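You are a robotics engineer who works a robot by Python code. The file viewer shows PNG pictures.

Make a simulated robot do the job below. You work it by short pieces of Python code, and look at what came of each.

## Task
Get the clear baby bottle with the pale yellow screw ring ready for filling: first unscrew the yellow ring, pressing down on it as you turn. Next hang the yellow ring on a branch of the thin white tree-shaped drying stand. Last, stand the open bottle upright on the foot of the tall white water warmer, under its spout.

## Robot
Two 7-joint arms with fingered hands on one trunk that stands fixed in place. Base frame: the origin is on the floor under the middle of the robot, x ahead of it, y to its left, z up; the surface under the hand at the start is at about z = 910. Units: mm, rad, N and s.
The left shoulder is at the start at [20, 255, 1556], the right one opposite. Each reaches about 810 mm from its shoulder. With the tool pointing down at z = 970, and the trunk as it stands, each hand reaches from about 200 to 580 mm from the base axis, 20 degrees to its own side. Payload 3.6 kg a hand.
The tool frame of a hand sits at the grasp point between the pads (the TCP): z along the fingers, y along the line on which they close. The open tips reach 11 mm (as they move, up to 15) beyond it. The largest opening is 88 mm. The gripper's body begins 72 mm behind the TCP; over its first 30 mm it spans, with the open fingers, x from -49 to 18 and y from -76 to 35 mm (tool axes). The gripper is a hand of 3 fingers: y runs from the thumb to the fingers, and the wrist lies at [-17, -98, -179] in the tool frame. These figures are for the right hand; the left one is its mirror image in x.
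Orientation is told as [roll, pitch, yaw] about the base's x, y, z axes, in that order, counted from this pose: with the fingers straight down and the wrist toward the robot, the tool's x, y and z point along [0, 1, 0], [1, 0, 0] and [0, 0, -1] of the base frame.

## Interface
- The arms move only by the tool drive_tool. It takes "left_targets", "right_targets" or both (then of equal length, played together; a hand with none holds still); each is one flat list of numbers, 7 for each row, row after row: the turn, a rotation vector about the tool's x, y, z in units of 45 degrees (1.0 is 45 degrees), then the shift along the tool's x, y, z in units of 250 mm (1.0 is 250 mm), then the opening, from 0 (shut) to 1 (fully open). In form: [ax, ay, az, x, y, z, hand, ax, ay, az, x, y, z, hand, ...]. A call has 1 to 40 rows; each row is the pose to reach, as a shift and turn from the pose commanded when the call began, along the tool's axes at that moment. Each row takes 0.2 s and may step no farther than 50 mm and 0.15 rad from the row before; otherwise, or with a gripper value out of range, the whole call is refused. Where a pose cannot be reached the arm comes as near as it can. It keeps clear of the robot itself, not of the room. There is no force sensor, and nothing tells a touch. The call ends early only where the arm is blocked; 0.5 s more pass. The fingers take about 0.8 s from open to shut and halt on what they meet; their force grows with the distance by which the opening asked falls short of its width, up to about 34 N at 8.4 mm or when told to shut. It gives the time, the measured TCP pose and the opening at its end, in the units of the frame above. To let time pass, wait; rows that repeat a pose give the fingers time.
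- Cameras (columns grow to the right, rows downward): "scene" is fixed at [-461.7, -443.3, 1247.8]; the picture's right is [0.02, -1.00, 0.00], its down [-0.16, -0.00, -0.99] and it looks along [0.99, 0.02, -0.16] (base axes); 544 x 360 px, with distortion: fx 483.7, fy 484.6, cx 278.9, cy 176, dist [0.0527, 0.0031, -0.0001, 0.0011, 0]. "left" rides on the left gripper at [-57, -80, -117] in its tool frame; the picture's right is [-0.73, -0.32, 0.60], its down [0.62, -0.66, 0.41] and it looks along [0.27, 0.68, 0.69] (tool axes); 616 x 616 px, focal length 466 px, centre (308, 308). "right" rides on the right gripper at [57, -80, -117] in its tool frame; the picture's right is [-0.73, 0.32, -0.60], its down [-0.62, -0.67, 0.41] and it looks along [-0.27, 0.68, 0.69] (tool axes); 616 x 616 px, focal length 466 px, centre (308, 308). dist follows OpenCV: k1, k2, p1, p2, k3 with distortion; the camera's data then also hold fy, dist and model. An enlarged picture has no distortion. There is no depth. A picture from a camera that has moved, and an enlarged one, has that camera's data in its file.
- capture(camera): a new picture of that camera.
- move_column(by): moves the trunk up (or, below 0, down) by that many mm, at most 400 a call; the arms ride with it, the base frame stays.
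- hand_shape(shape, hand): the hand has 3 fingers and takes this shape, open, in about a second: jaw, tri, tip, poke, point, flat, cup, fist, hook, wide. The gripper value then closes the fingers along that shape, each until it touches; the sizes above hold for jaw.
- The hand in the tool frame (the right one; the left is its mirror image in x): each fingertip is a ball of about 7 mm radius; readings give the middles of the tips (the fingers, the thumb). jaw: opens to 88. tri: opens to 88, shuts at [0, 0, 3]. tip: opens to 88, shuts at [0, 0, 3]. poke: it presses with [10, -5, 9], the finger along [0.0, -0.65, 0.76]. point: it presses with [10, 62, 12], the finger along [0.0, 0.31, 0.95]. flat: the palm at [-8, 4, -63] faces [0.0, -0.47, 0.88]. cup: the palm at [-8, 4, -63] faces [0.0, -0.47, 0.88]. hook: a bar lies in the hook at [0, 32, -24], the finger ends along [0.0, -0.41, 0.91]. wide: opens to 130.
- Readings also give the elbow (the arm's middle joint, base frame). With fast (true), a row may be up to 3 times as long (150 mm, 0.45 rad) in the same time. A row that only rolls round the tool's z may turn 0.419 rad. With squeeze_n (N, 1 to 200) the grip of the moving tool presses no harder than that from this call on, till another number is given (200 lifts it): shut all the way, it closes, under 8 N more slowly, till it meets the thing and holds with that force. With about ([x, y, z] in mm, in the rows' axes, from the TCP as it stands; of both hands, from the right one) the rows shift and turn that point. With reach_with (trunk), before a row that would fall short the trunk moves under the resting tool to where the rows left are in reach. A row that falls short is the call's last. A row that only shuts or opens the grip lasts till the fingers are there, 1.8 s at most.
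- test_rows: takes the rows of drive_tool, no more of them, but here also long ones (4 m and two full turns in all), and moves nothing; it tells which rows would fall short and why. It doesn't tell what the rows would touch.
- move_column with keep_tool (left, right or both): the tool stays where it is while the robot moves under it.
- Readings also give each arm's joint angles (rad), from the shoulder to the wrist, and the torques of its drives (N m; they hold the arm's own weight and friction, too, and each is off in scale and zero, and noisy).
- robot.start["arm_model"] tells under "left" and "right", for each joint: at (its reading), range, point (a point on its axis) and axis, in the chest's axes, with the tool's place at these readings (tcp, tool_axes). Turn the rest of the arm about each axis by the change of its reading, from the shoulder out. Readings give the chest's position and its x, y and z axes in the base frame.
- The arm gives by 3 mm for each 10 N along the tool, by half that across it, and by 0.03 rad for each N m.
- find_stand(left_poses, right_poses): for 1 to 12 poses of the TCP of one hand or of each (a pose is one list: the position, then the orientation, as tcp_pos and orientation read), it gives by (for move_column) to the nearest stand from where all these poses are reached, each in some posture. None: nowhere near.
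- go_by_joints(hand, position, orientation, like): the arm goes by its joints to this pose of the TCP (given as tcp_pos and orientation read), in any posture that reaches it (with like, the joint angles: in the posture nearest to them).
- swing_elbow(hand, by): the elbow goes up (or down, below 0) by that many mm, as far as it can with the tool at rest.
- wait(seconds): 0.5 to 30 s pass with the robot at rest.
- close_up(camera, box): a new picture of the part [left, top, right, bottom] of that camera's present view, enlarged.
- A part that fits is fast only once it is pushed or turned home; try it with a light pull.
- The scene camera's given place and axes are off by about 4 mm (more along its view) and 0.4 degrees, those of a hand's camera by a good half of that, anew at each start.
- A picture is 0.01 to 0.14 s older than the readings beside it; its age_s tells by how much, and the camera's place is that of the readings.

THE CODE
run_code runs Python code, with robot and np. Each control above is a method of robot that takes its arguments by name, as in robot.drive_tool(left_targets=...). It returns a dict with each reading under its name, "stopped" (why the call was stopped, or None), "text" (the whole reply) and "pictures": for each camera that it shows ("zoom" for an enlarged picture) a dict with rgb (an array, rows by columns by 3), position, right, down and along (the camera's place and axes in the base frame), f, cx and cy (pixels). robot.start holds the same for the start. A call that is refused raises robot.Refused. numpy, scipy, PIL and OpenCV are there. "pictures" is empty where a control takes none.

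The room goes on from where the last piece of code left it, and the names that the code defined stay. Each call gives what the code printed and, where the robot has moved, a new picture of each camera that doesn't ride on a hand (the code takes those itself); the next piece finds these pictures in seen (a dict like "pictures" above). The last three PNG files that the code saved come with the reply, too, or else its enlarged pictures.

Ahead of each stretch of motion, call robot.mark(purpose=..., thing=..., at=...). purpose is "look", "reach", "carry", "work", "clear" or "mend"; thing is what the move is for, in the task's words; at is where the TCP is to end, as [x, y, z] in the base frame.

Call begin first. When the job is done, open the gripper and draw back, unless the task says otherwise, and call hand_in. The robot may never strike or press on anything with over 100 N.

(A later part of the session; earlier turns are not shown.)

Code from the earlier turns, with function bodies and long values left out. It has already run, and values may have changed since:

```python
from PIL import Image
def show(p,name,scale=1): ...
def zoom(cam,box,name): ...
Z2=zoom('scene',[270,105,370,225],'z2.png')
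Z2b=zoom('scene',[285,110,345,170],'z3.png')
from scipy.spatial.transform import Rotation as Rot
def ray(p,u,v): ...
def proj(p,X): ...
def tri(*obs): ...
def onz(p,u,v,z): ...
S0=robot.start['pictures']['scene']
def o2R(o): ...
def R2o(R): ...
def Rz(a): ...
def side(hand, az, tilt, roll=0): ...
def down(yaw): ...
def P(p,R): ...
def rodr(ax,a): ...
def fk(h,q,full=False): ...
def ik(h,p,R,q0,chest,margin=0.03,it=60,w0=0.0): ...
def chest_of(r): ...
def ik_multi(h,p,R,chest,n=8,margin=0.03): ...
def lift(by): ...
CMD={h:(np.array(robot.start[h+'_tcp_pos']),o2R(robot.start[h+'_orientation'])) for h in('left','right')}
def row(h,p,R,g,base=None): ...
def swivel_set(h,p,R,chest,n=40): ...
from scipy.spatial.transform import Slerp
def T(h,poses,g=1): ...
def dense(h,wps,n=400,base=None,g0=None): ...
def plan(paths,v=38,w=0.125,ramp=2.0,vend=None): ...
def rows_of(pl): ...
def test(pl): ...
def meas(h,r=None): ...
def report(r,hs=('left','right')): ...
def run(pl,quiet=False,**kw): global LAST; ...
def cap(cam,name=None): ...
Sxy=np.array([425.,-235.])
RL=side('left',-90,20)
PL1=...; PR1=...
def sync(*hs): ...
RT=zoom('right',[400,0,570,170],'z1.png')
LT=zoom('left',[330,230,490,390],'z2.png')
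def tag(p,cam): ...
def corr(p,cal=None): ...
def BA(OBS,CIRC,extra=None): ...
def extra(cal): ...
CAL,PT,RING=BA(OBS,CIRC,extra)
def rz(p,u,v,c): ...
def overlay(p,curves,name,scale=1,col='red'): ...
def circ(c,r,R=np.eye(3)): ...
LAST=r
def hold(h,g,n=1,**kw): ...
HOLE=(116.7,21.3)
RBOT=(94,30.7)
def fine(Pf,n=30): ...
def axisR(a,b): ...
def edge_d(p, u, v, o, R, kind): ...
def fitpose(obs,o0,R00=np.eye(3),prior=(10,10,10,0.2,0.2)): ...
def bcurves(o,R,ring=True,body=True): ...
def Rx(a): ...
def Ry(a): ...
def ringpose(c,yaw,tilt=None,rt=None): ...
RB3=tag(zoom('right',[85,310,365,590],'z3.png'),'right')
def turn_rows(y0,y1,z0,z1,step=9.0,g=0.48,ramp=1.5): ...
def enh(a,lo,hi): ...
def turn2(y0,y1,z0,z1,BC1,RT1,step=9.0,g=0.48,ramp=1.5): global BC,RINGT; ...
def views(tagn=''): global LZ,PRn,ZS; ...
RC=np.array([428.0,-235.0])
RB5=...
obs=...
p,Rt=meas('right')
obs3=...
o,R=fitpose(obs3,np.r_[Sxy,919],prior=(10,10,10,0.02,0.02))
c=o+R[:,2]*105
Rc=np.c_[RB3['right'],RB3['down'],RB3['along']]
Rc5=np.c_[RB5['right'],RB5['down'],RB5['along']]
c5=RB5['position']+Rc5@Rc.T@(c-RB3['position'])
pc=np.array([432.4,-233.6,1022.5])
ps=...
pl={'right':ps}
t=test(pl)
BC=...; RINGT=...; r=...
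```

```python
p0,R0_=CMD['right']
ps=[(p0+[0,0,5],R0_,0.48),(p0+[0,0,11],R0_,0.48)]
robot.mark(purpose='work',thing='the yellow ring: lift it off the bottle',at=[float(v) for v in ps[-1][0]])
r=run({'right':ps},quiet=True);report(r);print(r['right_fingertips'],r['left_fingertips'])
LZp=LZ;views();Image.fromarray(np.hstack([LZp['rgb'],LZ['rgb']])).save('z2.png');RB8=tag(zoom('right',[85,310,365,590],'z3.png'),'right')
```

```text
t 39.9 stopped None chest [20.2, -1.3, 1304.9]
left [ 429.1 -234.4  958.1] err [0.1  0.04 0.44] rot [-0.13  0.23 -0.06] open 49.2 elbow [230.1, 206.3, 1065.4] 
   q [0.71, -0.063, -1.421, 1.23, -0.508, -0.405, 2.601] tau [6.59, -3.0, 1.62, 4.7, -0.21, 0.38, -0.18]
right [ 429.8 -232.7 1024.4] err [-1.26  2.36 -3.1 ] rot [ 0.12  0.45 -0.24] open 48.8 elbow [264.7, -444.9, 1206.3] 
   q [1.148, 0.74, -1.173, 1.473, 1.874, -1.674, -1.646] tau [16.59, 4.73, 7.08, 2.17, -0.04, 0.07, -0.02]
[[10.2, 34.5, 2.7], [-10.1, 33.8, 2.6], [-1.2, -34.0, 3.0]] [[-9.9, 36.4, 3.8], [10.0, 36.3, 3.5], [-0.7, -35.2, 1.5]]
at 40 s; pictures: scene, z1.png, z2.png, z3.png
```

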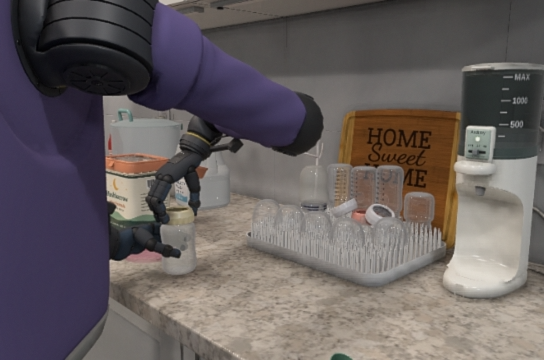

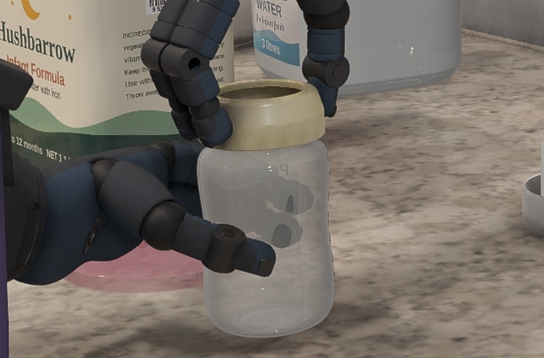

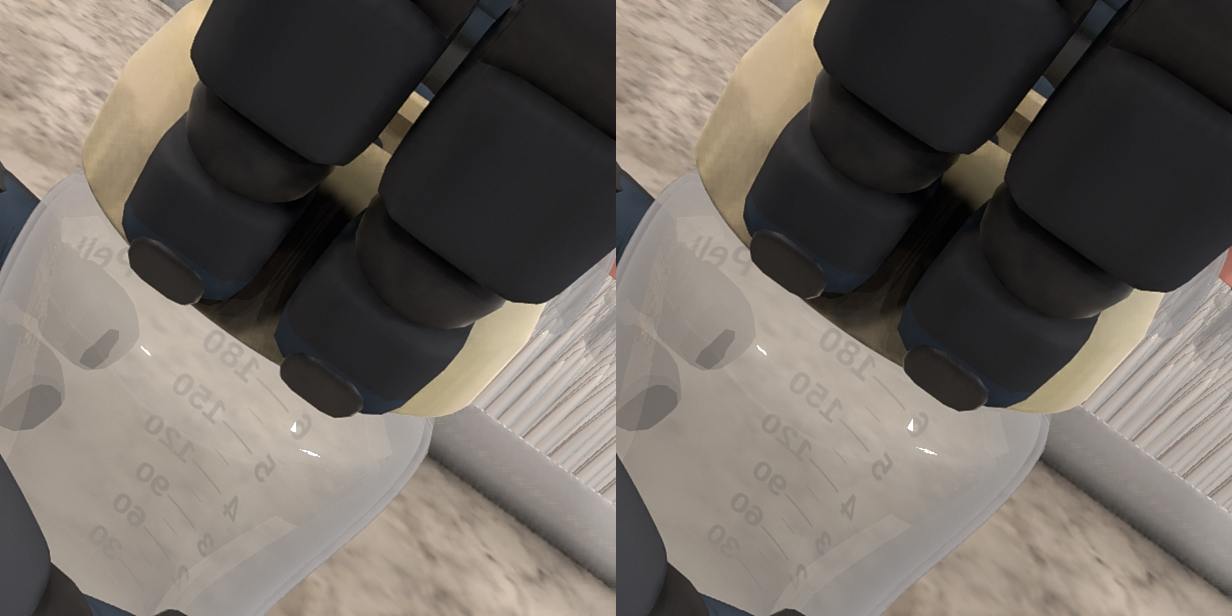

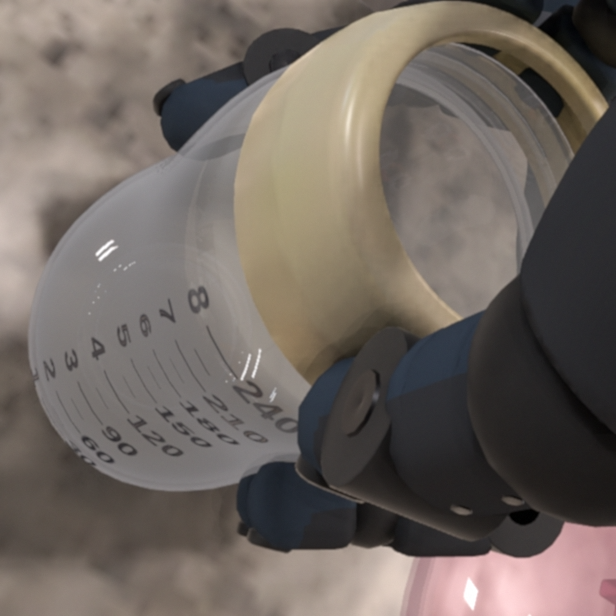

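```python
def regrip(zg,c=(430.8,-233.3),y0=135,y1=-40,drop=3.0):
    p0,R0_=CMD['right'];pA=p0+[0,0,-drop];pc=np.r_[c,zg]
    ps=[(pA,R0_,0.48),(pA,R0_,0.93)]
    d=np.array([7,13,17,18,18,18,18,18,17,15,10,6.]);ys=y0-np.cumsum(d)*(y0-y1)/d.sum()
    ps+=[(pc,down(y),0.93) for y in ys[:-1]]+[(pc,down(y1),0.82),(pc,down(y1),0.64),(pc,down(y1),0.48)]
    return ps
def stroke(zg,y0=-40,y1=135,press=7.5,rise=2.0):
    global BC,RINGT
    BC=np.array([429.8,-233.4]);RINGT=np.array([0,1.5,0.0])
    return [(*ringpose([*BC,zg-press/2],y0),0.48),(*ringpose([*BC,zg-press],y0),0.48)]+turn2(y0,y1,zg-press,zg-press+rise,[429.5,-233.5],[0,2.2,0],step=8.3)
ps=regrip(1025.5);t=test({'right':ps});print(len(ps),t)
if t.startswith('every row'):
    robot.mark(purpose='work',thing='the yellow ring: new grip for the next turn',at=[float(v) for v in ps[-1][0]])
    r=run({'right':ps},quiet=True);report(r);print(r['right_fingertips'],r['left_fingertips'])
    LZp=tag(zoom('left',[256,120,556,420],'z0.png'),'left')
    ok=r['stopped'] is None and 46<r['right_opening']<60 and abs(r['right_fingertips'][2][1]+r['right_fingertips'][0][1])<10
    ps=stroke(1025.5);t=test({'right':ps});print(len(ps),t,ok)
    if ok and t.startswith('every row'):
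        robot.mark(purpose='work',thing='the yellow ring: press down and unscrew',at=[float(v) for v in ps[-1][0]])
        r=run({'right':ps},quiet=True);report(r);print(r['right_fingertips'],r['left_fingertips'])
    views();Image.fromarray(np.hstack([LZp['rgb'],LZ['rgb']])).save('z2.png');RB9=tag(zoom('right',[85,290,365,570],'z3.png'),'right')
```

```text
16 every row is in reach
t 45.0 stopped None chest [19.7, -1.1, 1305.0]
left [ 429.8 -234.8  957.1] err [ 0.8  -0.36 -0.56] rot [ 0.21  0.34 -0.12] open 49.5 elbow [229.3, 206.4, 1069.1] 
   q [0.712, -0.063, -1.424, 1.227, -0.503, -0.403, 2.601] tau [7.84, -4.4, 1.99, 5.28, -0.25, 0.5, -0.14]
right [ 429.2 -233.9 1022.8] err [-1.6 -0.6 -2.7] rot [-0.13 -0.34 -0.16] open 54.1 elbow [227.8, -438.2, 1140.8] 
   q [0.841, 0.71, -1.054, 2.18, 0.403, -2.014, 1.707] tau [11.66, 4.64, 5.47, 2.33, -1.53, -0.06, 0.08]
[[10.0, 34.0, 4.6], [-10.2, 34.8, 4.4], [0.0, -33.1, 3.7]] [[-9.9, 35.9, 4.6], [10.0, 33.9, 4.6], [-1.4, -35.1, 1.8]]
25 every row is in reach True
t 50.5 stopped None chest [18.5, -0.5, 1305.1]
left [ 428.8 -233.7  957.6] err [-0.2   0.74 -0.06] rot [ 0.1   0.06 -0.06] open 49.3 elbow [231.1, 205.7, 1066.0] 
   q [0.709, -0.063, -1.419, 1.227, -0.511, -0.403, 2.601] tau [8.14, -4.65, 2.18, 5.14, -0.21, 0.6, -0.08]
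right [ 431.3 -232.7 1021.2] err [0.24 2.36 1.2 ] rot [0.36 0.45 0.05] open 48.4 elbow [265.3, -443.5, 1208.0] 
   q [1.166, 0.738, -1.204, 1.459, 1.89, -1.66, -1.662] tau [11.94, 4.75, 4.09, 0.61, -1.75, 0.47, -0.12]
[[10.2, 34.5, 2.6], [-10.6, 35.2, 2.7], [0.5, -32.9, 1.6]] [[-9.9, 35.9, 4.6], [10.0, 33.9, 4.6], [-0.1, -35.2, 1.7]]
at 50 s; pictures: scene, z1.png, z2.png, z3.png
```

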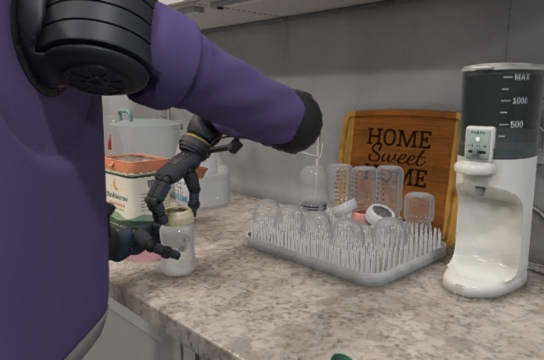

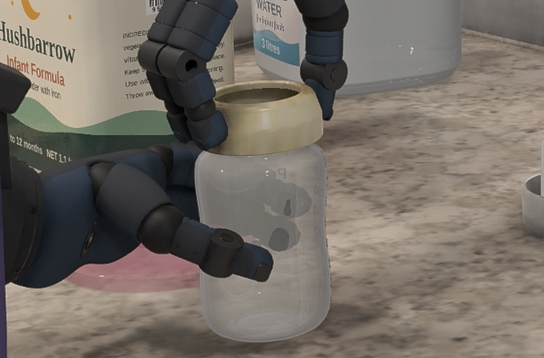

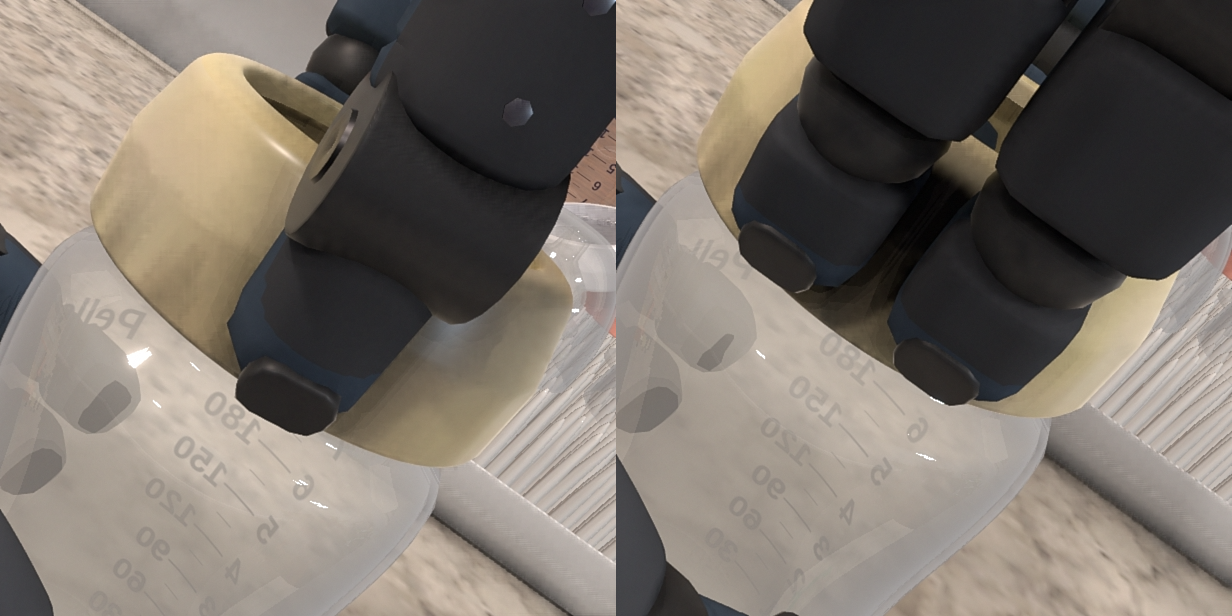

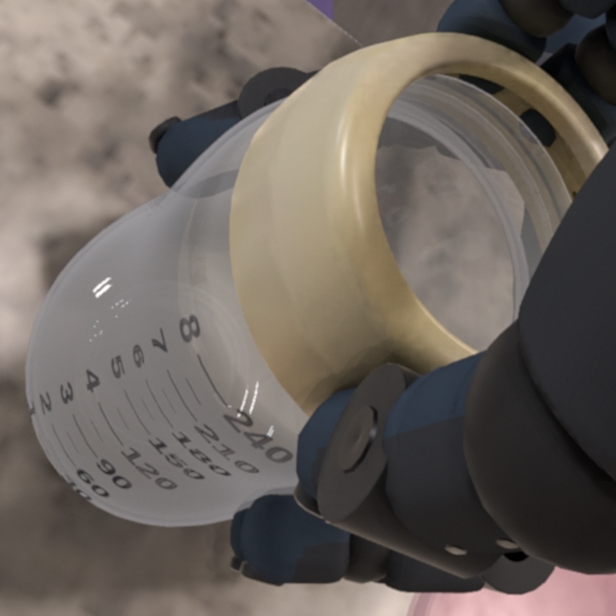

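```python
p0,R0_=CMD['right']
ps=[(p0+[0,0,4],R0_,0.48),(p0+[0,0,9],R0_,0.48)]
robot.mark(purpose='work',thing='the yellow ring: lift it off the bottle',at=[float(v) for v in ps[-1][0]])
r=run({'right':ps},quiet=True);report(r);print(r['right_fingertips'],r['left_fingertips'])
LZp=LZ;views();Image.fromarray(np.hstack([LZp['rgb'],LZ['rgb']])).save('z2.png');RB10=tag(zoom('right',[85,290,365,570],'z3.png'),'right')
```

```text
t 51.4 stopped None chest [19.8, -2.6, 1303.7]
left [ 428.9 -234.2  957.7] err [-0.1   0.24  0.04] rot [ 0.1   0.11 -0.17] open 49.3 elbow [232.0, 205.5, 1065.5] 
   q [0.71, -0.061, -1.422, 1.23, -0.506, -0.405, 2.599] tau [7.2, -4.3, 2.1, 5.34, -0.32, 0.44, -0.1]
right [ 430.8 -235.  1027.2] err [-0.26  0.06 -1.8 ] rot [-0.04 -0.12 -0.01] open 47.3 elbow [264.7, -445.1, 1210.4] 
   q [1.171, 0.745, -1.201, 1.477, 1.887, -1.663, -1.649] tau [15.57, 4.15, 6.4, 2.05, 0.23, 0.09, 0.02]
[[10.2, 34.5, 2.6], [-10.6, 35.2, 2.7], [-0.4, -32.3, 2.2]] [[-9.9, 35.9, 4.6], [10.0, 33.9, 4.6], [-0.1, -35.2, 1.7]]
at 51 s; pictures: scene, z1.png, z2.png, z3.png
```

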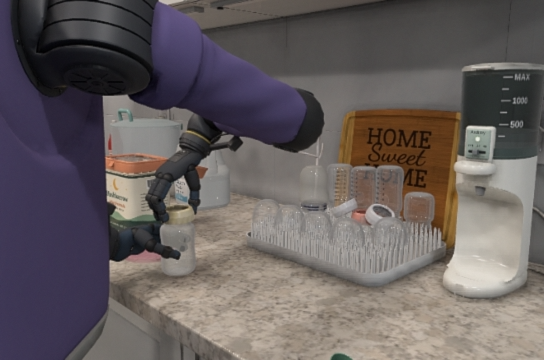

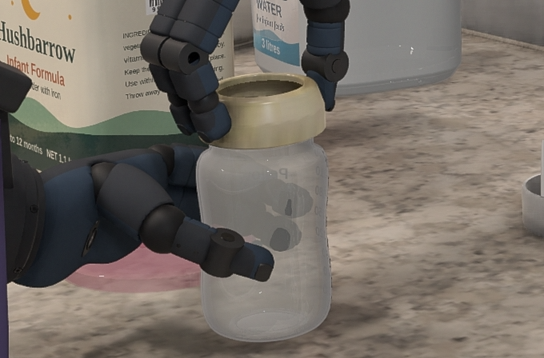

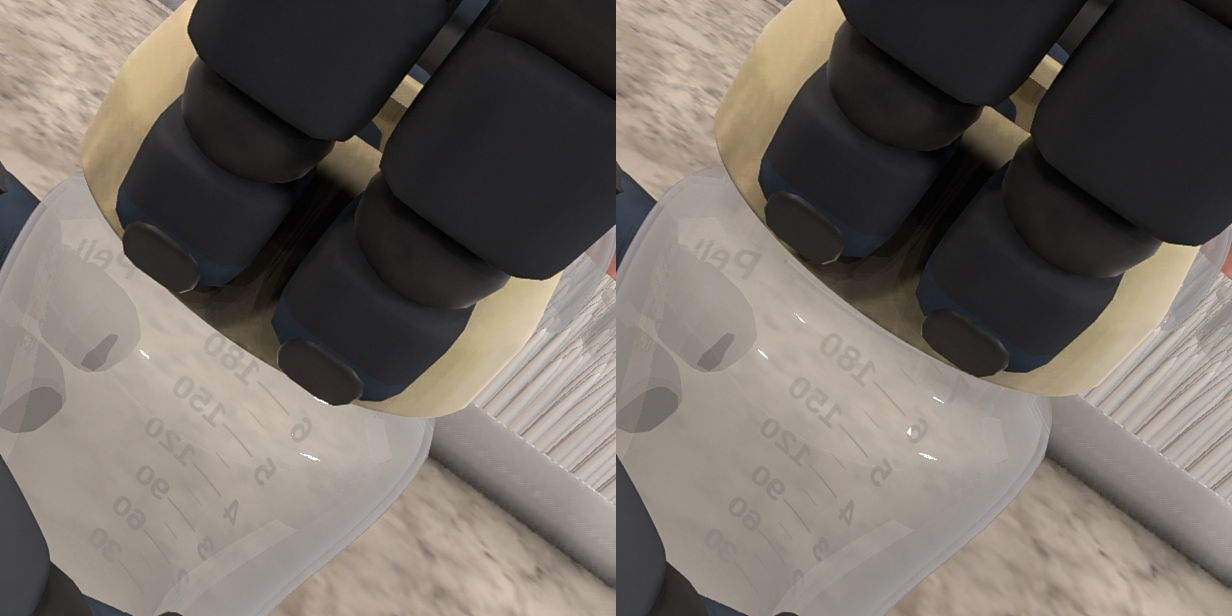

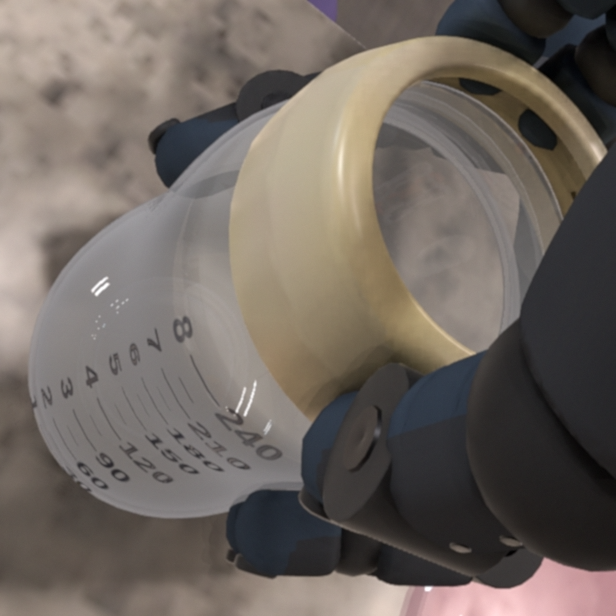

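```python
UP=np.array([[0,19],[1.5,23],[5,27],[11,30.3],[20,31.8],[32,31.5],[50,30],[68,31],[80,32]])
ZU=tag(zoom('scene',[285,150,345,215],'z1.png'),'scene')
show(RT,'z2.png',1.6);show(LT,'z3.png',1.6);show(ZU,'z1.png',2)
```

```text
at 51 s; pictures: z2.png, z3.png, z1.png
```

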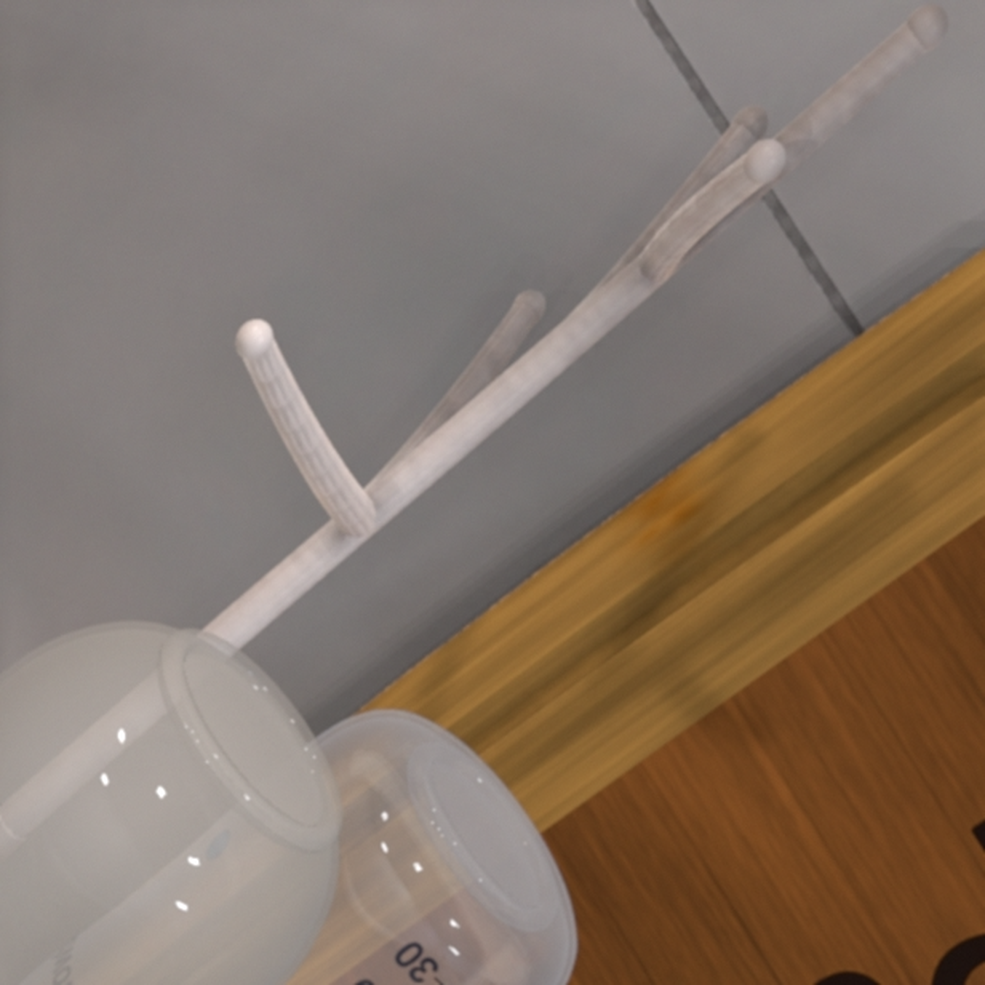

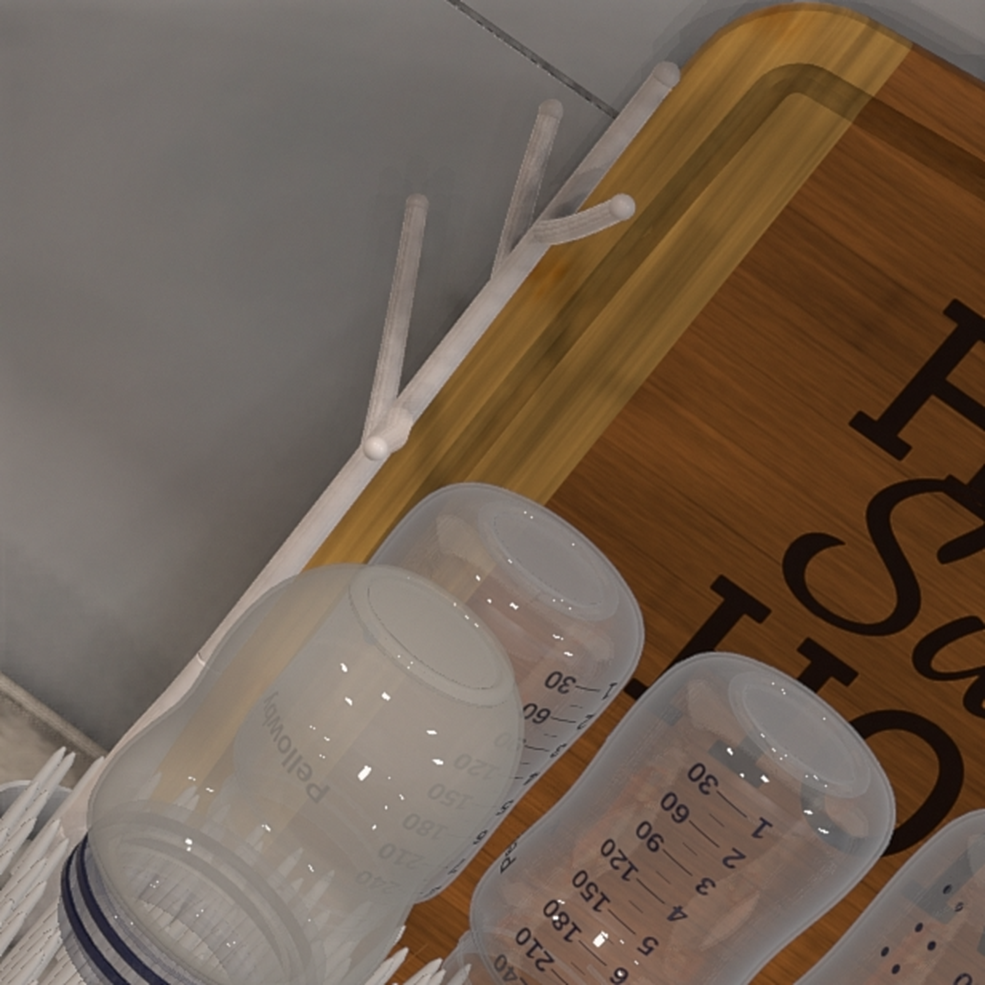

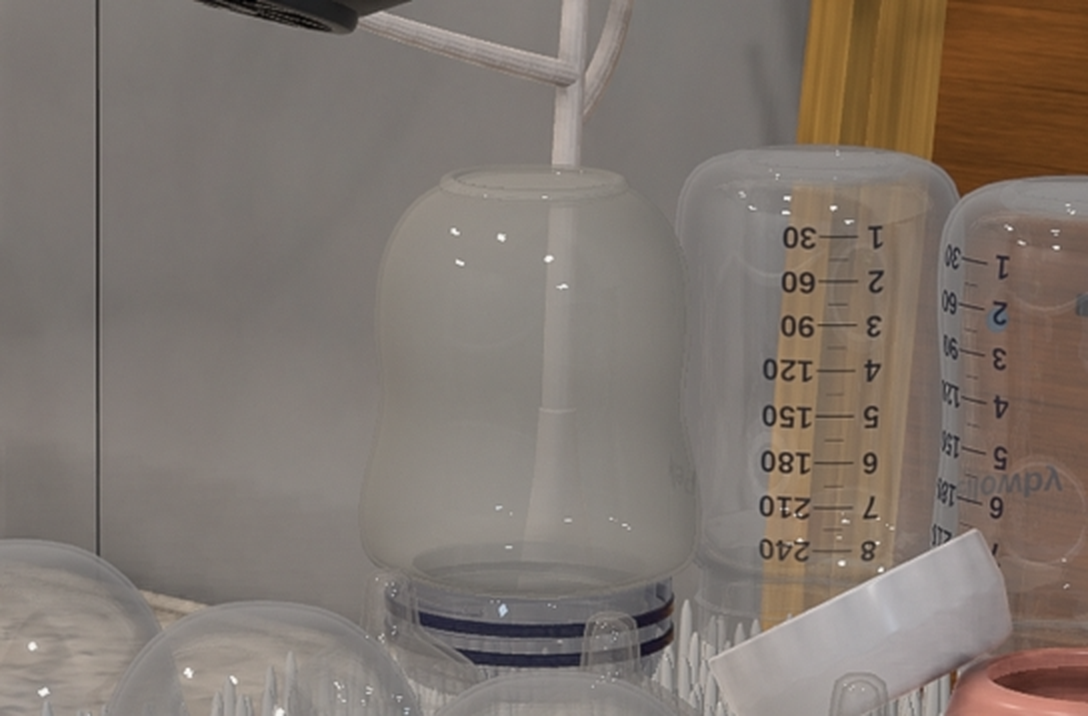

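```python
cc=lambda obs:[(corr(p),u,v) for p,u,v in obs]
UB,e=tri(*cc([(RT,155,464),(LT,270,397.5),(ZU,267,91)]));print(UB,e)
print([np.round(rz(ZU,u/2,v/2,UB),1) for u,v in[(441,183),(627,183),(410,212),(655,210),(388,250),(676,250),(376,310),(687,310),(378,400),(686,400),(360,520),(700,520)]])
TIP=PT['tip'];ROOT=PT['root']
eS=np.r_[(ROOT-TIP)[:2],0];LS=np.linalg.norm(eS);eS/=LS;eN=np.array([-eS[1],eS[0],0]);eZ=np.array([0,0,1.])
# branch centre line from the scene picture, in the branch's vertical plane
def onplane(p,u,v,X,n):
    o,d=ray(corr(p),u,v);return o+d*((X-o)@n)/(d@n)
BR=np.array([onplane(Z2b,u,v,TIP,eN) for u,v in[(152,241),(185,252),(220,263),(255,273),(287,279)]])
print(np.c_[(BR-TIP)@eS,BR[:,2]])
BR2=np.array([onplane(RT,u/1.6,v/1.6,TIP,eN) for u,v in[(255,338),(280,395),(305,445),(330,487),(358,520)]])
print(np.c_[(BR2-TIP)@eS,BR2[:,2]])
print('dome in s,n',(UB-TIP)@eS,(UB-TIP)@eN, 'eS',eS,'eN',eN,LS)
UB2,e=tri(*cc([(RT,487/1.6,835/1.6),(LT,552/1.6,558/1.6),(ZU,818/2,158/2)]));print('second',UB2,e,(UB2-TIP)@eS,(UB2-TIP)@eN)
UB3,e=tri(*cc([(LT,803/1.6,730/1.6),(Z2,404,186)]));print('third',UB3,e,(UB3-TIP)@eS,(UB3-TIP)@eN)
```

```text
[ 693.8  -501.31 1074.25] [0.63 0.47 0.17]
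[array([  20.2, 1074.2]), array([  20. , 1074.3]), array([  26.9, 1067.8]), array([  26.1, 1068.4]), array([  31.7, 1059.5]), array([  30.7, 1059.7]), array([  34.3, 1046.3]), array([  33.2, 1046.6]), array([  33.9, 1026.3]), array([  33.2, 1026.7]), array([ 37.8, 999.5]), array([  36.5, 1000. ])]
[[  -0.42 1113.13]
 [  17.56 1107.2 ]
 [  37.06 1101.04]
 [  57.   1095.15]
 [  75.64 1090.97]]
[[  -0.53 1113.61]
 [  18.56 1107.04]
 [  37.65 1100.88]
 [  56.14 1095.45]
 [  74.15 1091.26]]
dome in s,n 31.6202065562063 -32.998405224993114 eS [ 0.66 -0.75  0.  ] eN [0.75 0.66 0.  ] 75.5834575934849
second [ 734.13 -567.15 1073.72] [0.43 0.66 0.38] 107.64762504359513 -46.48557536648415
third [ 688.33 -620.06 1073.58] [0.89 0.89] 116.87044073240273 -115.84923602252053
at 51 s; pictures: none, as the robot has not moved
```

```python
from scipy.optimize import minimize
from matplotlib.path import Path as MPath
```

```text
Traceback (most recent call last):
  File "code39", line 3, in <module>
    from matplotlib.path import Path as MPath
ModuleNotFoundError: No module named 'matplotlib'
at 51 s; pictures: none, as the robot has not moved
```

```python
from scipy.optimize import minimize
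def sdpoly(Pq,poly):
    a=poly;b=np.roll(poly,-1,0);e=b-a;w=Pq[:,None]-a[None]
    t=np.clip((w*e).sum(2)/(e*e).sum(1),0,1);d=np.linalg.norm(w-t[...,None]*e,axis=2).min(1)
    c1=(a[None,:,1]<=Pq[:,1:])!=(b[None,:,1]<=Pq[:,1:])
    xi=a[None,:,0]+(Pq[:,1:]-a[None,:,1])*e[None,:,0]/np.where(e[:,1]==0,1e-9,e[:,1])[None]
    ins=(c1&(xi>Pq[:,:1])).sum(1)%2==1
    return np.where(ins,-d,d)
RP=np.array([(0,21.3),(0,25),(3,27.8),(7,29.7),(13,30.8),(23.3,30.7),(23.3,28),(4,27),(3.5,21.3)],float)-[10.5,0]   # axial (top -> skirt) from the middle, radius
DOME=np.array([(0,0),(0,20),(6,26.5),(14.5,31.2),(28,33.8),(48,33.5),(75,37),(130,37),(130,0)],float)
B2=np.array([(0,0),(0,19),(3,26),(10,30.5),(130,31),(130,0)],float)
def seg(a,b,n): return np.linspace(a,b,n)
BRp=np.vstack([seg(BR[i],BR[i+1],12) for i in range(4)])
TRp=np.vstack([seg([745.5,-511.5,1000],ROOT,45),seg(ROOT,PT['top'],45),seg([749,-513.5,1146],PT['uf'],15),seg([748,-513,1083],PT['lb'],25),seg([749,-514,1136],PT['ub'],15)])
def sd_rev(X,c,ax,poly):
    w=X-c;a=w@ax;r=np.linalg.norm(w-np.outer(a,ax),axis=1);return sdpoly(np.c_[a,r],poly)
def ringpts(c,ax):
    u=np.cross(ax,[0,0,1.]);u/=np.linalg.norm(u);v=np.cross(ax,u);th=np.linspace(0,2*np.pi,72,endpoint=False)
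    Q=np.vstack([RP,(RP[4]+RP[5])/2])
    return np.vstack([c+a*ax+r*(np.outer(np.cos(th),u)+np.outer(np.sin(th),v)) for a,r in Q])
def gaps(c,ax):
    X=ringpts(c,ax)
    return dict(branch=sd_rev(BRp,c,ax,RP)-2.7,trunk=sd_rev(TRp,c,ax,RP)-3.2,dome=sd_rev(X,UB,-eZ,DOME),b2=sd_rev(X,UB2,-eZ,B2))
def axv(skew,tilt):
    a,t=np.radians([skew,tilt]);return (eS*np.cos(a)+eN*np.sin(a))*np.cos(t)-eZ*np.sin(t)
def W(s,n,z): return np.r_[(TIP+s*eS+n*eN)[:2],z]
def settle(x0,fix_s=False):
    def E(x):
        c=W(x0[0] if fix_s else x[0],x[1],x[2]);g=gaps(c,axv(x[3],x[4]))
        return c[2]+sum(3*np.sum(np.minimum(v,0)**2) for v in g.values())
    x=np.array(x0,float)
    for it in range(6):
        x=minimize(E,x,method='L-BFGS-B',bounds=[(v-5,v+5) for v in x[:3]]+[(v-10,v+10) for v in x[3:]],options=dict(eps=1e-3,maxiter=25)).x
    if fix_s:x[0]=x0[0]
    g=gaps(W(*x[:3]),axv(*x[3:]));return x,{k:round(float(v.min()),1) for k,v in g.items()}
for s0 in(10,20,30,40,50,58):
    zb=np.interp(s0,(BR-TIP)@eS,BR[:,2]);print(s0,zb,*settle([s0,5,zb-5,10,17],True))
print('free',*settle([55,5,1090,20,17]))
```

```text
10 1109.6951993430662 [  10.      0.01 1088.75  -10.77   35.37] {'branch': -0.2, 'trunk': 34.5, 'dome': 0.0, 'b2': 62.3}
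20 1106.4290376360962 [  20.     12.18 1090.17   31.47    7.17] {'branch': -0.1, 'trunk': 26.1, 'dome': -0.1, 'b2': 46.3}
30 1103.269169576556 [  30.     13.47 1088.38   31.44    1.28] {'branch': -0.1, 'trunk': 16.3, 'dome': -0.1, 'b2': 38.8}
40 1100.1706902339286 [  40.     12.25 1084.85   34.73   -2.22] {'branch': -0.1, 'trunk': 5.6, 'dome': -0.1, 'b2': 30.3}
50 1097.2193111040347 [  50.     10.85 1080.91   31.41    1.72] {'branch': -0.1, 'trunk': -0.0, 'dome': -0.1, 'b2': 21.1}
58 1094.928938031277 [  58.      9.58 1080.25    8.19    1.76] {'branch': -0.1, 'trunk': -0.1, 'dome': -0.1, 'b2': 14.9}
free [  57.09    9.63 1080.13   12.07    1.77] {'branch': -0.1, 'trunk': -0.0, 'dome': -0.1, 'b2': 15.0}
at 51 s; pictures: none, as the robot has not moved
```

```python
def handpts(op=0.0,h='right'):
    d=op;S=[]
    def ch(pts):
        for a,b in zip(pts[:-1],pts[1:]): S.extend(np.linspace(a,b,6))
    for x in(-10,10): ch([(x,34+d,3,8.5),(x,41+d*.8,-16,8.5),(x,47+d*.4,-40,11),(x,28,-80,12)])
    ch([(0,-33-d,3,10),(0,-42-d*.6,-20,12),(0,-45-d*.3,-52,14),(-5,-50,-95,24)])
    for x in(-35,-15,5): ch([(x,22,-86,14),(x,-30,-100,22),(x*.5-8,-65,-130,25)])
    ch([(-17,-65,-135,35),(-17,-98,-179,45)]);ch([(57,-80,-117,22),(20,-90,-150,15)])
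    S=np.array(S)
    if h=='left':S[:,0]*=-1
    return S
CUPS=[tri(*cc(o))[0] for o in ([(PR1,273,172),(PL1,327,418),(S0,668/2.5,515/2.5)],[(PL1,372,462),(S0,722/2.5,533/2.5)],[(PL1,428,507),(S0,790/2.5,548/2.5)])]
print('cups',CUPS)
def clear(p,R,op=0):
    S=handpts(op);X=p+S[:,:3]@R.T;r=S[:,3]
    tr=np.vstack([BRp,TRp])
    return dict(dome=(sd_rev(X,UB,-eZ,DOME)-r).min(),b2=(sd_rev(X,UB2,-eZ,B2)-r).min(),b3=(sd_rev(X,UB3,-eZ,B2)-r).min(),
      tree=(np.linalg.norm(X[:,None]-tr[None],axis=2)-r[:,None]-3).min(),low=(X[:,2]-r).min())
CH=chest_of(LAST);q_now=np.array(LAST['right_joint angles'])
AZ=np.degrees(np.arctan2(eS[1],eS[0]));print(AZ)
for skew in(10,25):
 for tilt in(5,18):
  for roll in(-45,105,120,135,150):
    R=side('right',AZ+skew,tilt,roll);p=W(50,11,1084)-R@np.array([0,0,5])
    q,ep,er=ik('right',p,R,q_now,CH,0.03,150)
    wr=p+R@np.array([-17,-98,-179]);sh=CH[0]+CH[1]@np.array([17.5,-253,1])
    print(skew,tilt,roll,'d',round(np.linalg.norm(wr-sh)),'ik',round(ep,1),q,{k:round(v) for k,v in clear(p,R).items()},{k:round(v) for k,v in clear(p,R,10).items() if k in('dome','tree')})
```

```text
cups [array([ 607.56, -389.44,  997.64]), array([ 559.37, -439.67,  992.69]), array([ 504.69, -494.3 ,  992.4 ])]
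-48.45653186650139
10 5 -45 d 657 ik 56.2 [ 1.22  0.19 -2.54  0.23  0.35 -1.33 -2.97] {'dome': 19, 'b2': 36, 'b3': 83, 'tree': 8, 'low': 974} {'dome': 26, 'tree': 10}
10 5 105 d 583 ik 0.0 [ 1.35  0.55 -1.35  0.7   0.72 -0.8  -1.89] {'dome': -1, 'b2': 45, 'b3': 105, 'tree': 4, 'low': 1029} {'dome': 1, 'tree': 7}
10 5 120 d 574 ik 0.0 [ 1.29  0.64 -1.25  0.82  0.71 -0.67 -1.73] {'dome': 9, 'b2': 50, 'b3': 99, 'tree': 4, 'low': 1031} {'dome': 13, 'tree': 11}
10 5 135 d 567 ik 0.0 [ 1.2   0.69 -1.14  0.89  0.69 -0.52 -1.56] {'dome': 19, 'b2': 43, 'b3': 91, 'tree': 3, 'low': 1037} {'dome': 25, 'tree': 13}
10 5 150 d 563 ik 0.0 [ 1.11  0.72 -1.02  0.92  0.63 -0.36 -1.38] {'dome': 17, 'b2': 36, 'b3': 84, 'tree': 5, 'low': 1045} {'dome': 22, 'tree': 15}
10 18 -45 d 631 ik 56.3 [ 1.35  0.27 -2.54  0.51  0.42 -1.33 -2.97] {'dome': 20, 'b2': 34, 'b3': 82, 'tree': 5, 'low': 1019} {'dome': 27, 'tree': 6}
10 18 105 d 605 ik 1.9 [ 1.46  0.34 -1.24  0.19  1.07 -0.86 -2.38] {'dome': -1, 'b2': 50, 'b3': 105, 'tree': 5, 'low': 1041} {'dome': 0, 'tree': 1}
10 18 120 d 594 ik 0.0 [ 1.38  0.52 -1.18  0.53  1.07 -0.81 -2.1 ] {'dome': 9, 'b2': 46, 'b3': 97, 'tree': 4, 'low': 1043} {'dome': 12, 'tree': 3}
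10 18 135 d 584 ik 0.0 [ 1.31  0.62 -1.12  0.69  1.09 -0.69 -1.9 ] {'dome': 18, 'b2': 40, 'b3': 89, 'tree': 3, 'low': 1047} {'dome': 23, 'tree': 10}
10 18 150 d 576 ik 0.0 [ 1.23  0.69 -1.06  0.8   1.1  -0.54 -1.71] {'dome': 18, 'b2': 33, 'b3': 82, 'tree': 4, 'low': 1052} {'dome': 23, 'tree': 14}
25 5 -45 d 627 ik 22.5 [ 1.36  0.33 -2.54  0.57  0.17 -1.33 -2.94] {'dome': 16, 'b2': 32, 'b3': 81, 'tree': 7, 'low': 974} {'dome': 16, 'tree': 7}
25 5 105 d 573 ik 0.0 [ 1.29  0.68 -1.24  0.82  0.92 -0.68 -2.28] {'dome': -10, 'b2': 43, 'b3': 104, 'tree': 7, 'low': 1029} {'dome': -8, 'tree': 8}
25 5 120 d 572 ik 0.0 [ 1.23  0.71 -1.13  0.84  1.09 -0.57 -2.3 ] {'dome': 2, 'b2': 48, 'b3': 98, 'tree': 4, 'low': 1031} {'dome': 5, 'tree': 6}
25 5 135 d 572 ik 0.0 [ 1.16  0.73 -1.02  0.83  1.34 -0.46 -2.39] {'dome': 13, 'b2': 40, 'b3': 89, 'tree': 3, 'low': 1037} {'dome': 17, 'tree': 8}
25 5 150 d 575 ik 0.0 [ 1.08  0.73 -0.87  0.8   1.67 -0.39 -2.6 ] {'dome': 19, 'b2': 32, 'b3': 80, 'tree': 3, 'low': 1045} {'dome': 23, 'tree': 12}
25 18 -45 d 600 ik 14.4 [ 1.39  0.36 -2.54  0.58  0.19 -1.15 -2.97] {'dome': 18, 'b2': 31, 'b3': 81, 'tree': 1, 'low': 1019} {'dome': 22, 'tree': -1}
25 18 105 d 598 ik 0.0 [ 1.4   0.51 -1.17  0.45  1.18 -0.89 -2.64] {'dome': -8, 'b2': 47, 'b3': 105, 'tree': 4, 'low': 1041} {'dome': -7, 'tree': 1}
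25 18 120 d 595 ik 0.0 [ 1.35  0.57 -1.07  0.52  1.3  -0.83 -2.57] {'dome': 2, 'b2': 46, 'b3': 98, 'tree': 0, 'low': 1043} {'dome': 5, 'tree': -3}
25 18 135 d 592 ik 0.0 [ 1.29  0.62 -0.98  0.58  1.44 -0.75 -2.51] {'dome': 13, 'b2': 38, 'b3': 89, 'tree': 1, 'low': 1047} {'dome': 17, 'tree': 2}
25 18 150 d 589 ik 0.0 [ 1.21  0.66 -0.88  0.62  1.59 -0.66 -2.48] {'dome': 21, 'b2': 31, 'b3': 80, 'tree': 2, 'low': 1052} {'dome': 26, 'tree': 9}
at 51 s; pictures: none, as the robot has not moved
```

```python
RH=side('right',AZ+10,6,145);RTH=np.array([0,1.0,5.0])
Ppre=W(-42,0,1122)-RH@RTH
p0,R0_=CMD['right']
Rm=Slerp([0,1],Rot.from_matrix([R0_,RH]))
lift_=[(p0+[0,0,8],R0_,0.48),(p0+[0,0,22],R0_,0.48)]
CMDs=CMD['right'];CMD['right']=(p0+[0,0,22],R0_)
sw=plan({'right':[(p0+[14,-10,46],Rm(0.08).as_matrix()),(np.r_[(p0*0.48+Ppre*0.52)[:2],1098],Rm(0.55).as_matrix()),(Ppre,RH)]},v=34,w=0.125,ramp=1.5)['right']
CMD['right']=CMDs
pr=lift_+sw
pL,RL_=CMD['left'];Lback=pL-RL[:,2]*125+[0,0,5]
k=[0.06,0.2,0.4,0.6,0.8,0.94,1.0]
plf=[(pL,RL_,0.48)]*2+[(pL,RL_,0.7),(pL,RL_,1.0),(pL,RL_,1.0)]+[(pL+(Lback-pL)*f,RL_,1.0) for f in k]
plf+=[plf[-1]]*(len(pr)-len(plf))
pl={'right':pr,'left':plf};t=test(pl);print(len(pr),len(plf),t)
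q=q_now.copy()
for p,R,g in pr[::2]:
    q,ep,er=ik('right',p,R,q,CH);print(p,q,round(ep,1),{k:round(v) for k,v in clear(p,R).items()})
if t.startswith('every row'):
    robot.mark(purpose='carry',thing='the yellow ring, to the drying stand',at=[float(v) for v in Ppre])
    r=run(pl,quiet=True);report(r);print(r['right_fingertips'],r['left_fingertips'])
    PR10=tag(cap('right','r.png'),'right');PL10=tag(cap('left','l.png'),'left')
```

```text
17 17 every row is in reach
[ 431.06 -235.06 1037.  ] [ 1.19  0.75 -1.19  1.47  1.9  -1.68 -1.64] 0.0 {'dome': 246, 'b2': 312, 'b3': 329, 'tree': 219, 'low': 1024}
[ 435.14 -237.91 1059.77] [ 1.23  0.77 -1.18  1.51  1.9  -1.69 -1.6 ] 0.0 {'dome': 260, 'b2': 324, 'b3': 340, 'tree': 231, 'low': 1047}
[ 463.55 -259.27 1082.49] [ 1.27  0.85 -1.15  1.61  1.78 -1.58 -1.55] 0.0 {'dome': 259, 'b2': 334, 'b3': 345, 'tree': 253, 'low': 1063}
[ 496.7  -286.14 1089.47] [ 1.27  0.92 -1.14  1.67  1.62 -1.45 -1.53] 0.0 {'dome': 223, 'b2': 298, 'b3': 315, 'tree': 220, 'low': 1063}
[ 531.96 -315.22 1094.26] [ 1.26  0.97 -1.14  1.71  1.43 -1.3  -1.49] 0.0 {'dome': 183, 'b2': 258, 'b3': 276, 'tree': 178, 'low': 1063}
[ 567.26 -343.76 1101.15] [ 1.24  1.01 -1.15  1.72  1.22 -1.14 -1.42] 0.0 {'dome': 148, 'b2': 220, 'b3': 240, 'tree': 138, 'low': 1066}
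[ 603.22 -372.52 1109.1 ] [ 1.2   1.01 -1.15  1.7   0.96 -0.98 -1.3 ] 0.0 {'dome': 116, 'b2': 184, 'b3': 206, 'tree': 99, 'low': 1072}
[ 640.17 -401.94 1117.39] [ 1.15  0.98 -1.14  1.62  0.65 -0.84 -1.14] 0.0 {'dome': 88, 'b2': 150, 'b3': 175, 'tree': 62, 'low': 1080}
[ 665.32 -421.91 1123.09] [ 1.1   0.93 -1.11  1.53  0.4  -0.75 -1.01] 0.0 {'dome': 67, 'b2': 129, 'b3': 156, 'tree': 41, 'low': 1081}
t 55.9 stopped None chest [19.1, -0.3, 1306.7]
left [ 429.4 -115.6 1004.9] err [ 0.4   1.38 -0.51] rot [-0.02  0.06 -0.17] open 81.3 elbow [251.4, 336.8, 1092.8] 
   q [0.822, 0.351, -1.478, 1.728, -0.314, -0.504, 2.562] tau [9.59, -0.78, 4.39, 4.49, -0.27, 0.3, 0.05]
right [ 664.8 -423.1 1122.9] err [-0.52 -1.19 -0.19] rot [-0.39 -0.07  0.21] open 48.3 elbow [221.4, -489.8, 1211.9] 
   q [1.072, 0.935, -1.073, 1.541, 0.396, -0.761, -1.033] tau [14.13, 5.8, 6.44, 2.49, -0.44, 0.3, -0.04]
[[9.5, 34.2, 2.6], [-9.5, 33.6, 3.5], [-0.5, -33.0, 2.7]] [[-10.9, 50.3, 3.9], [9.7, 50.6, 3.4], [-0.1, -51.0, 0.8]]
at 56 s; pictures: scene, r.png, l.png
```

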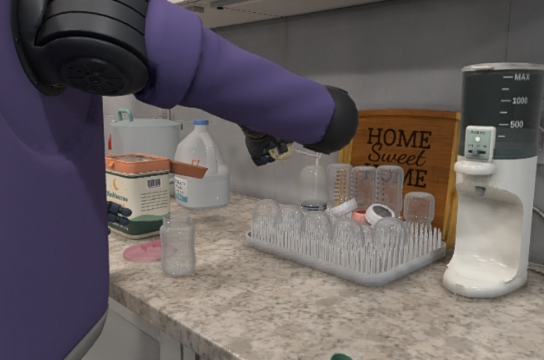

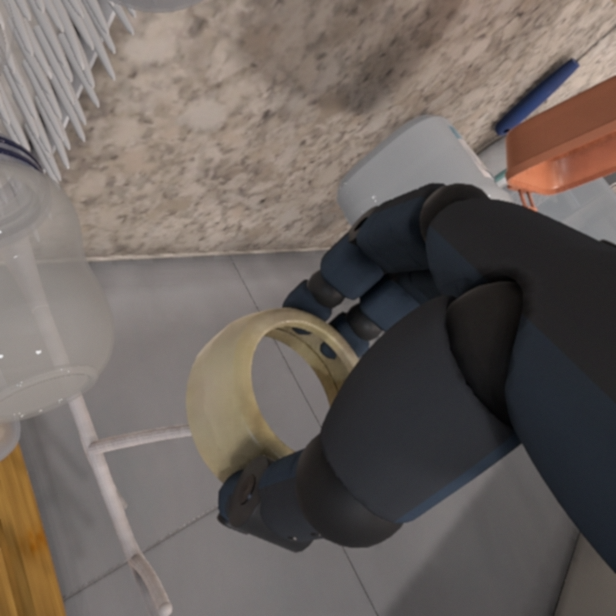

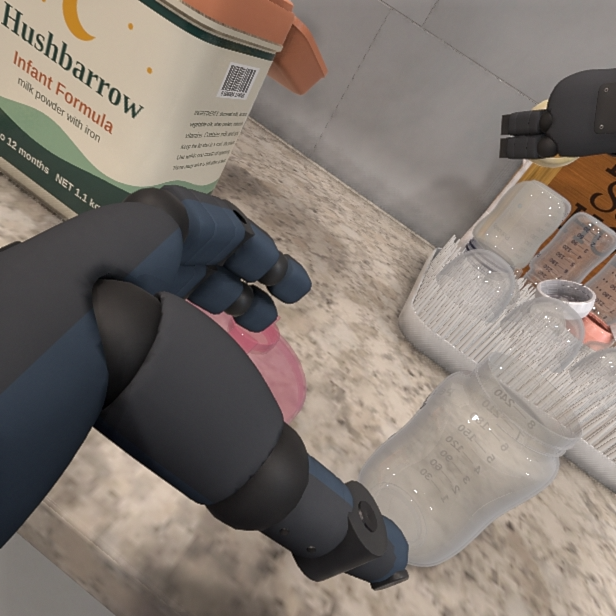

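```python
RB11=tag(zoom('right',[160,280,400,520],'z0.png'),'right')
ZT=tag(zoom('scene',[250,120,340,180],'z0.png'),'scene')
p,R=meas('right');c=p+R@RTH
def rcurves(c,ax):
    u=np.cross(ax,[0,0,1.]);u/=np.linalg.norm(u);Rr=np.c_[u,np.cross(ax,u),ax]
    return [circ(c-ax*11.2,21.3,Rr),circ(c+ax*11.3,30.7,Rr)]
tree=[BR,np.array([[745.5,-511.5,1000],ROOT,PT['top']]),PT['uf'][None],circ(UB,20)]
overlay(PR10,tree+rcurves(c,R[:,2]),'z1.png',1.6);overlay(ZT,tree+rcurves(c,R[:,2]),'z2.png',2);show(RB11,'z3.png')
```

```text
at 59 s; pictures: z1.png, z2.png, z3.png
```

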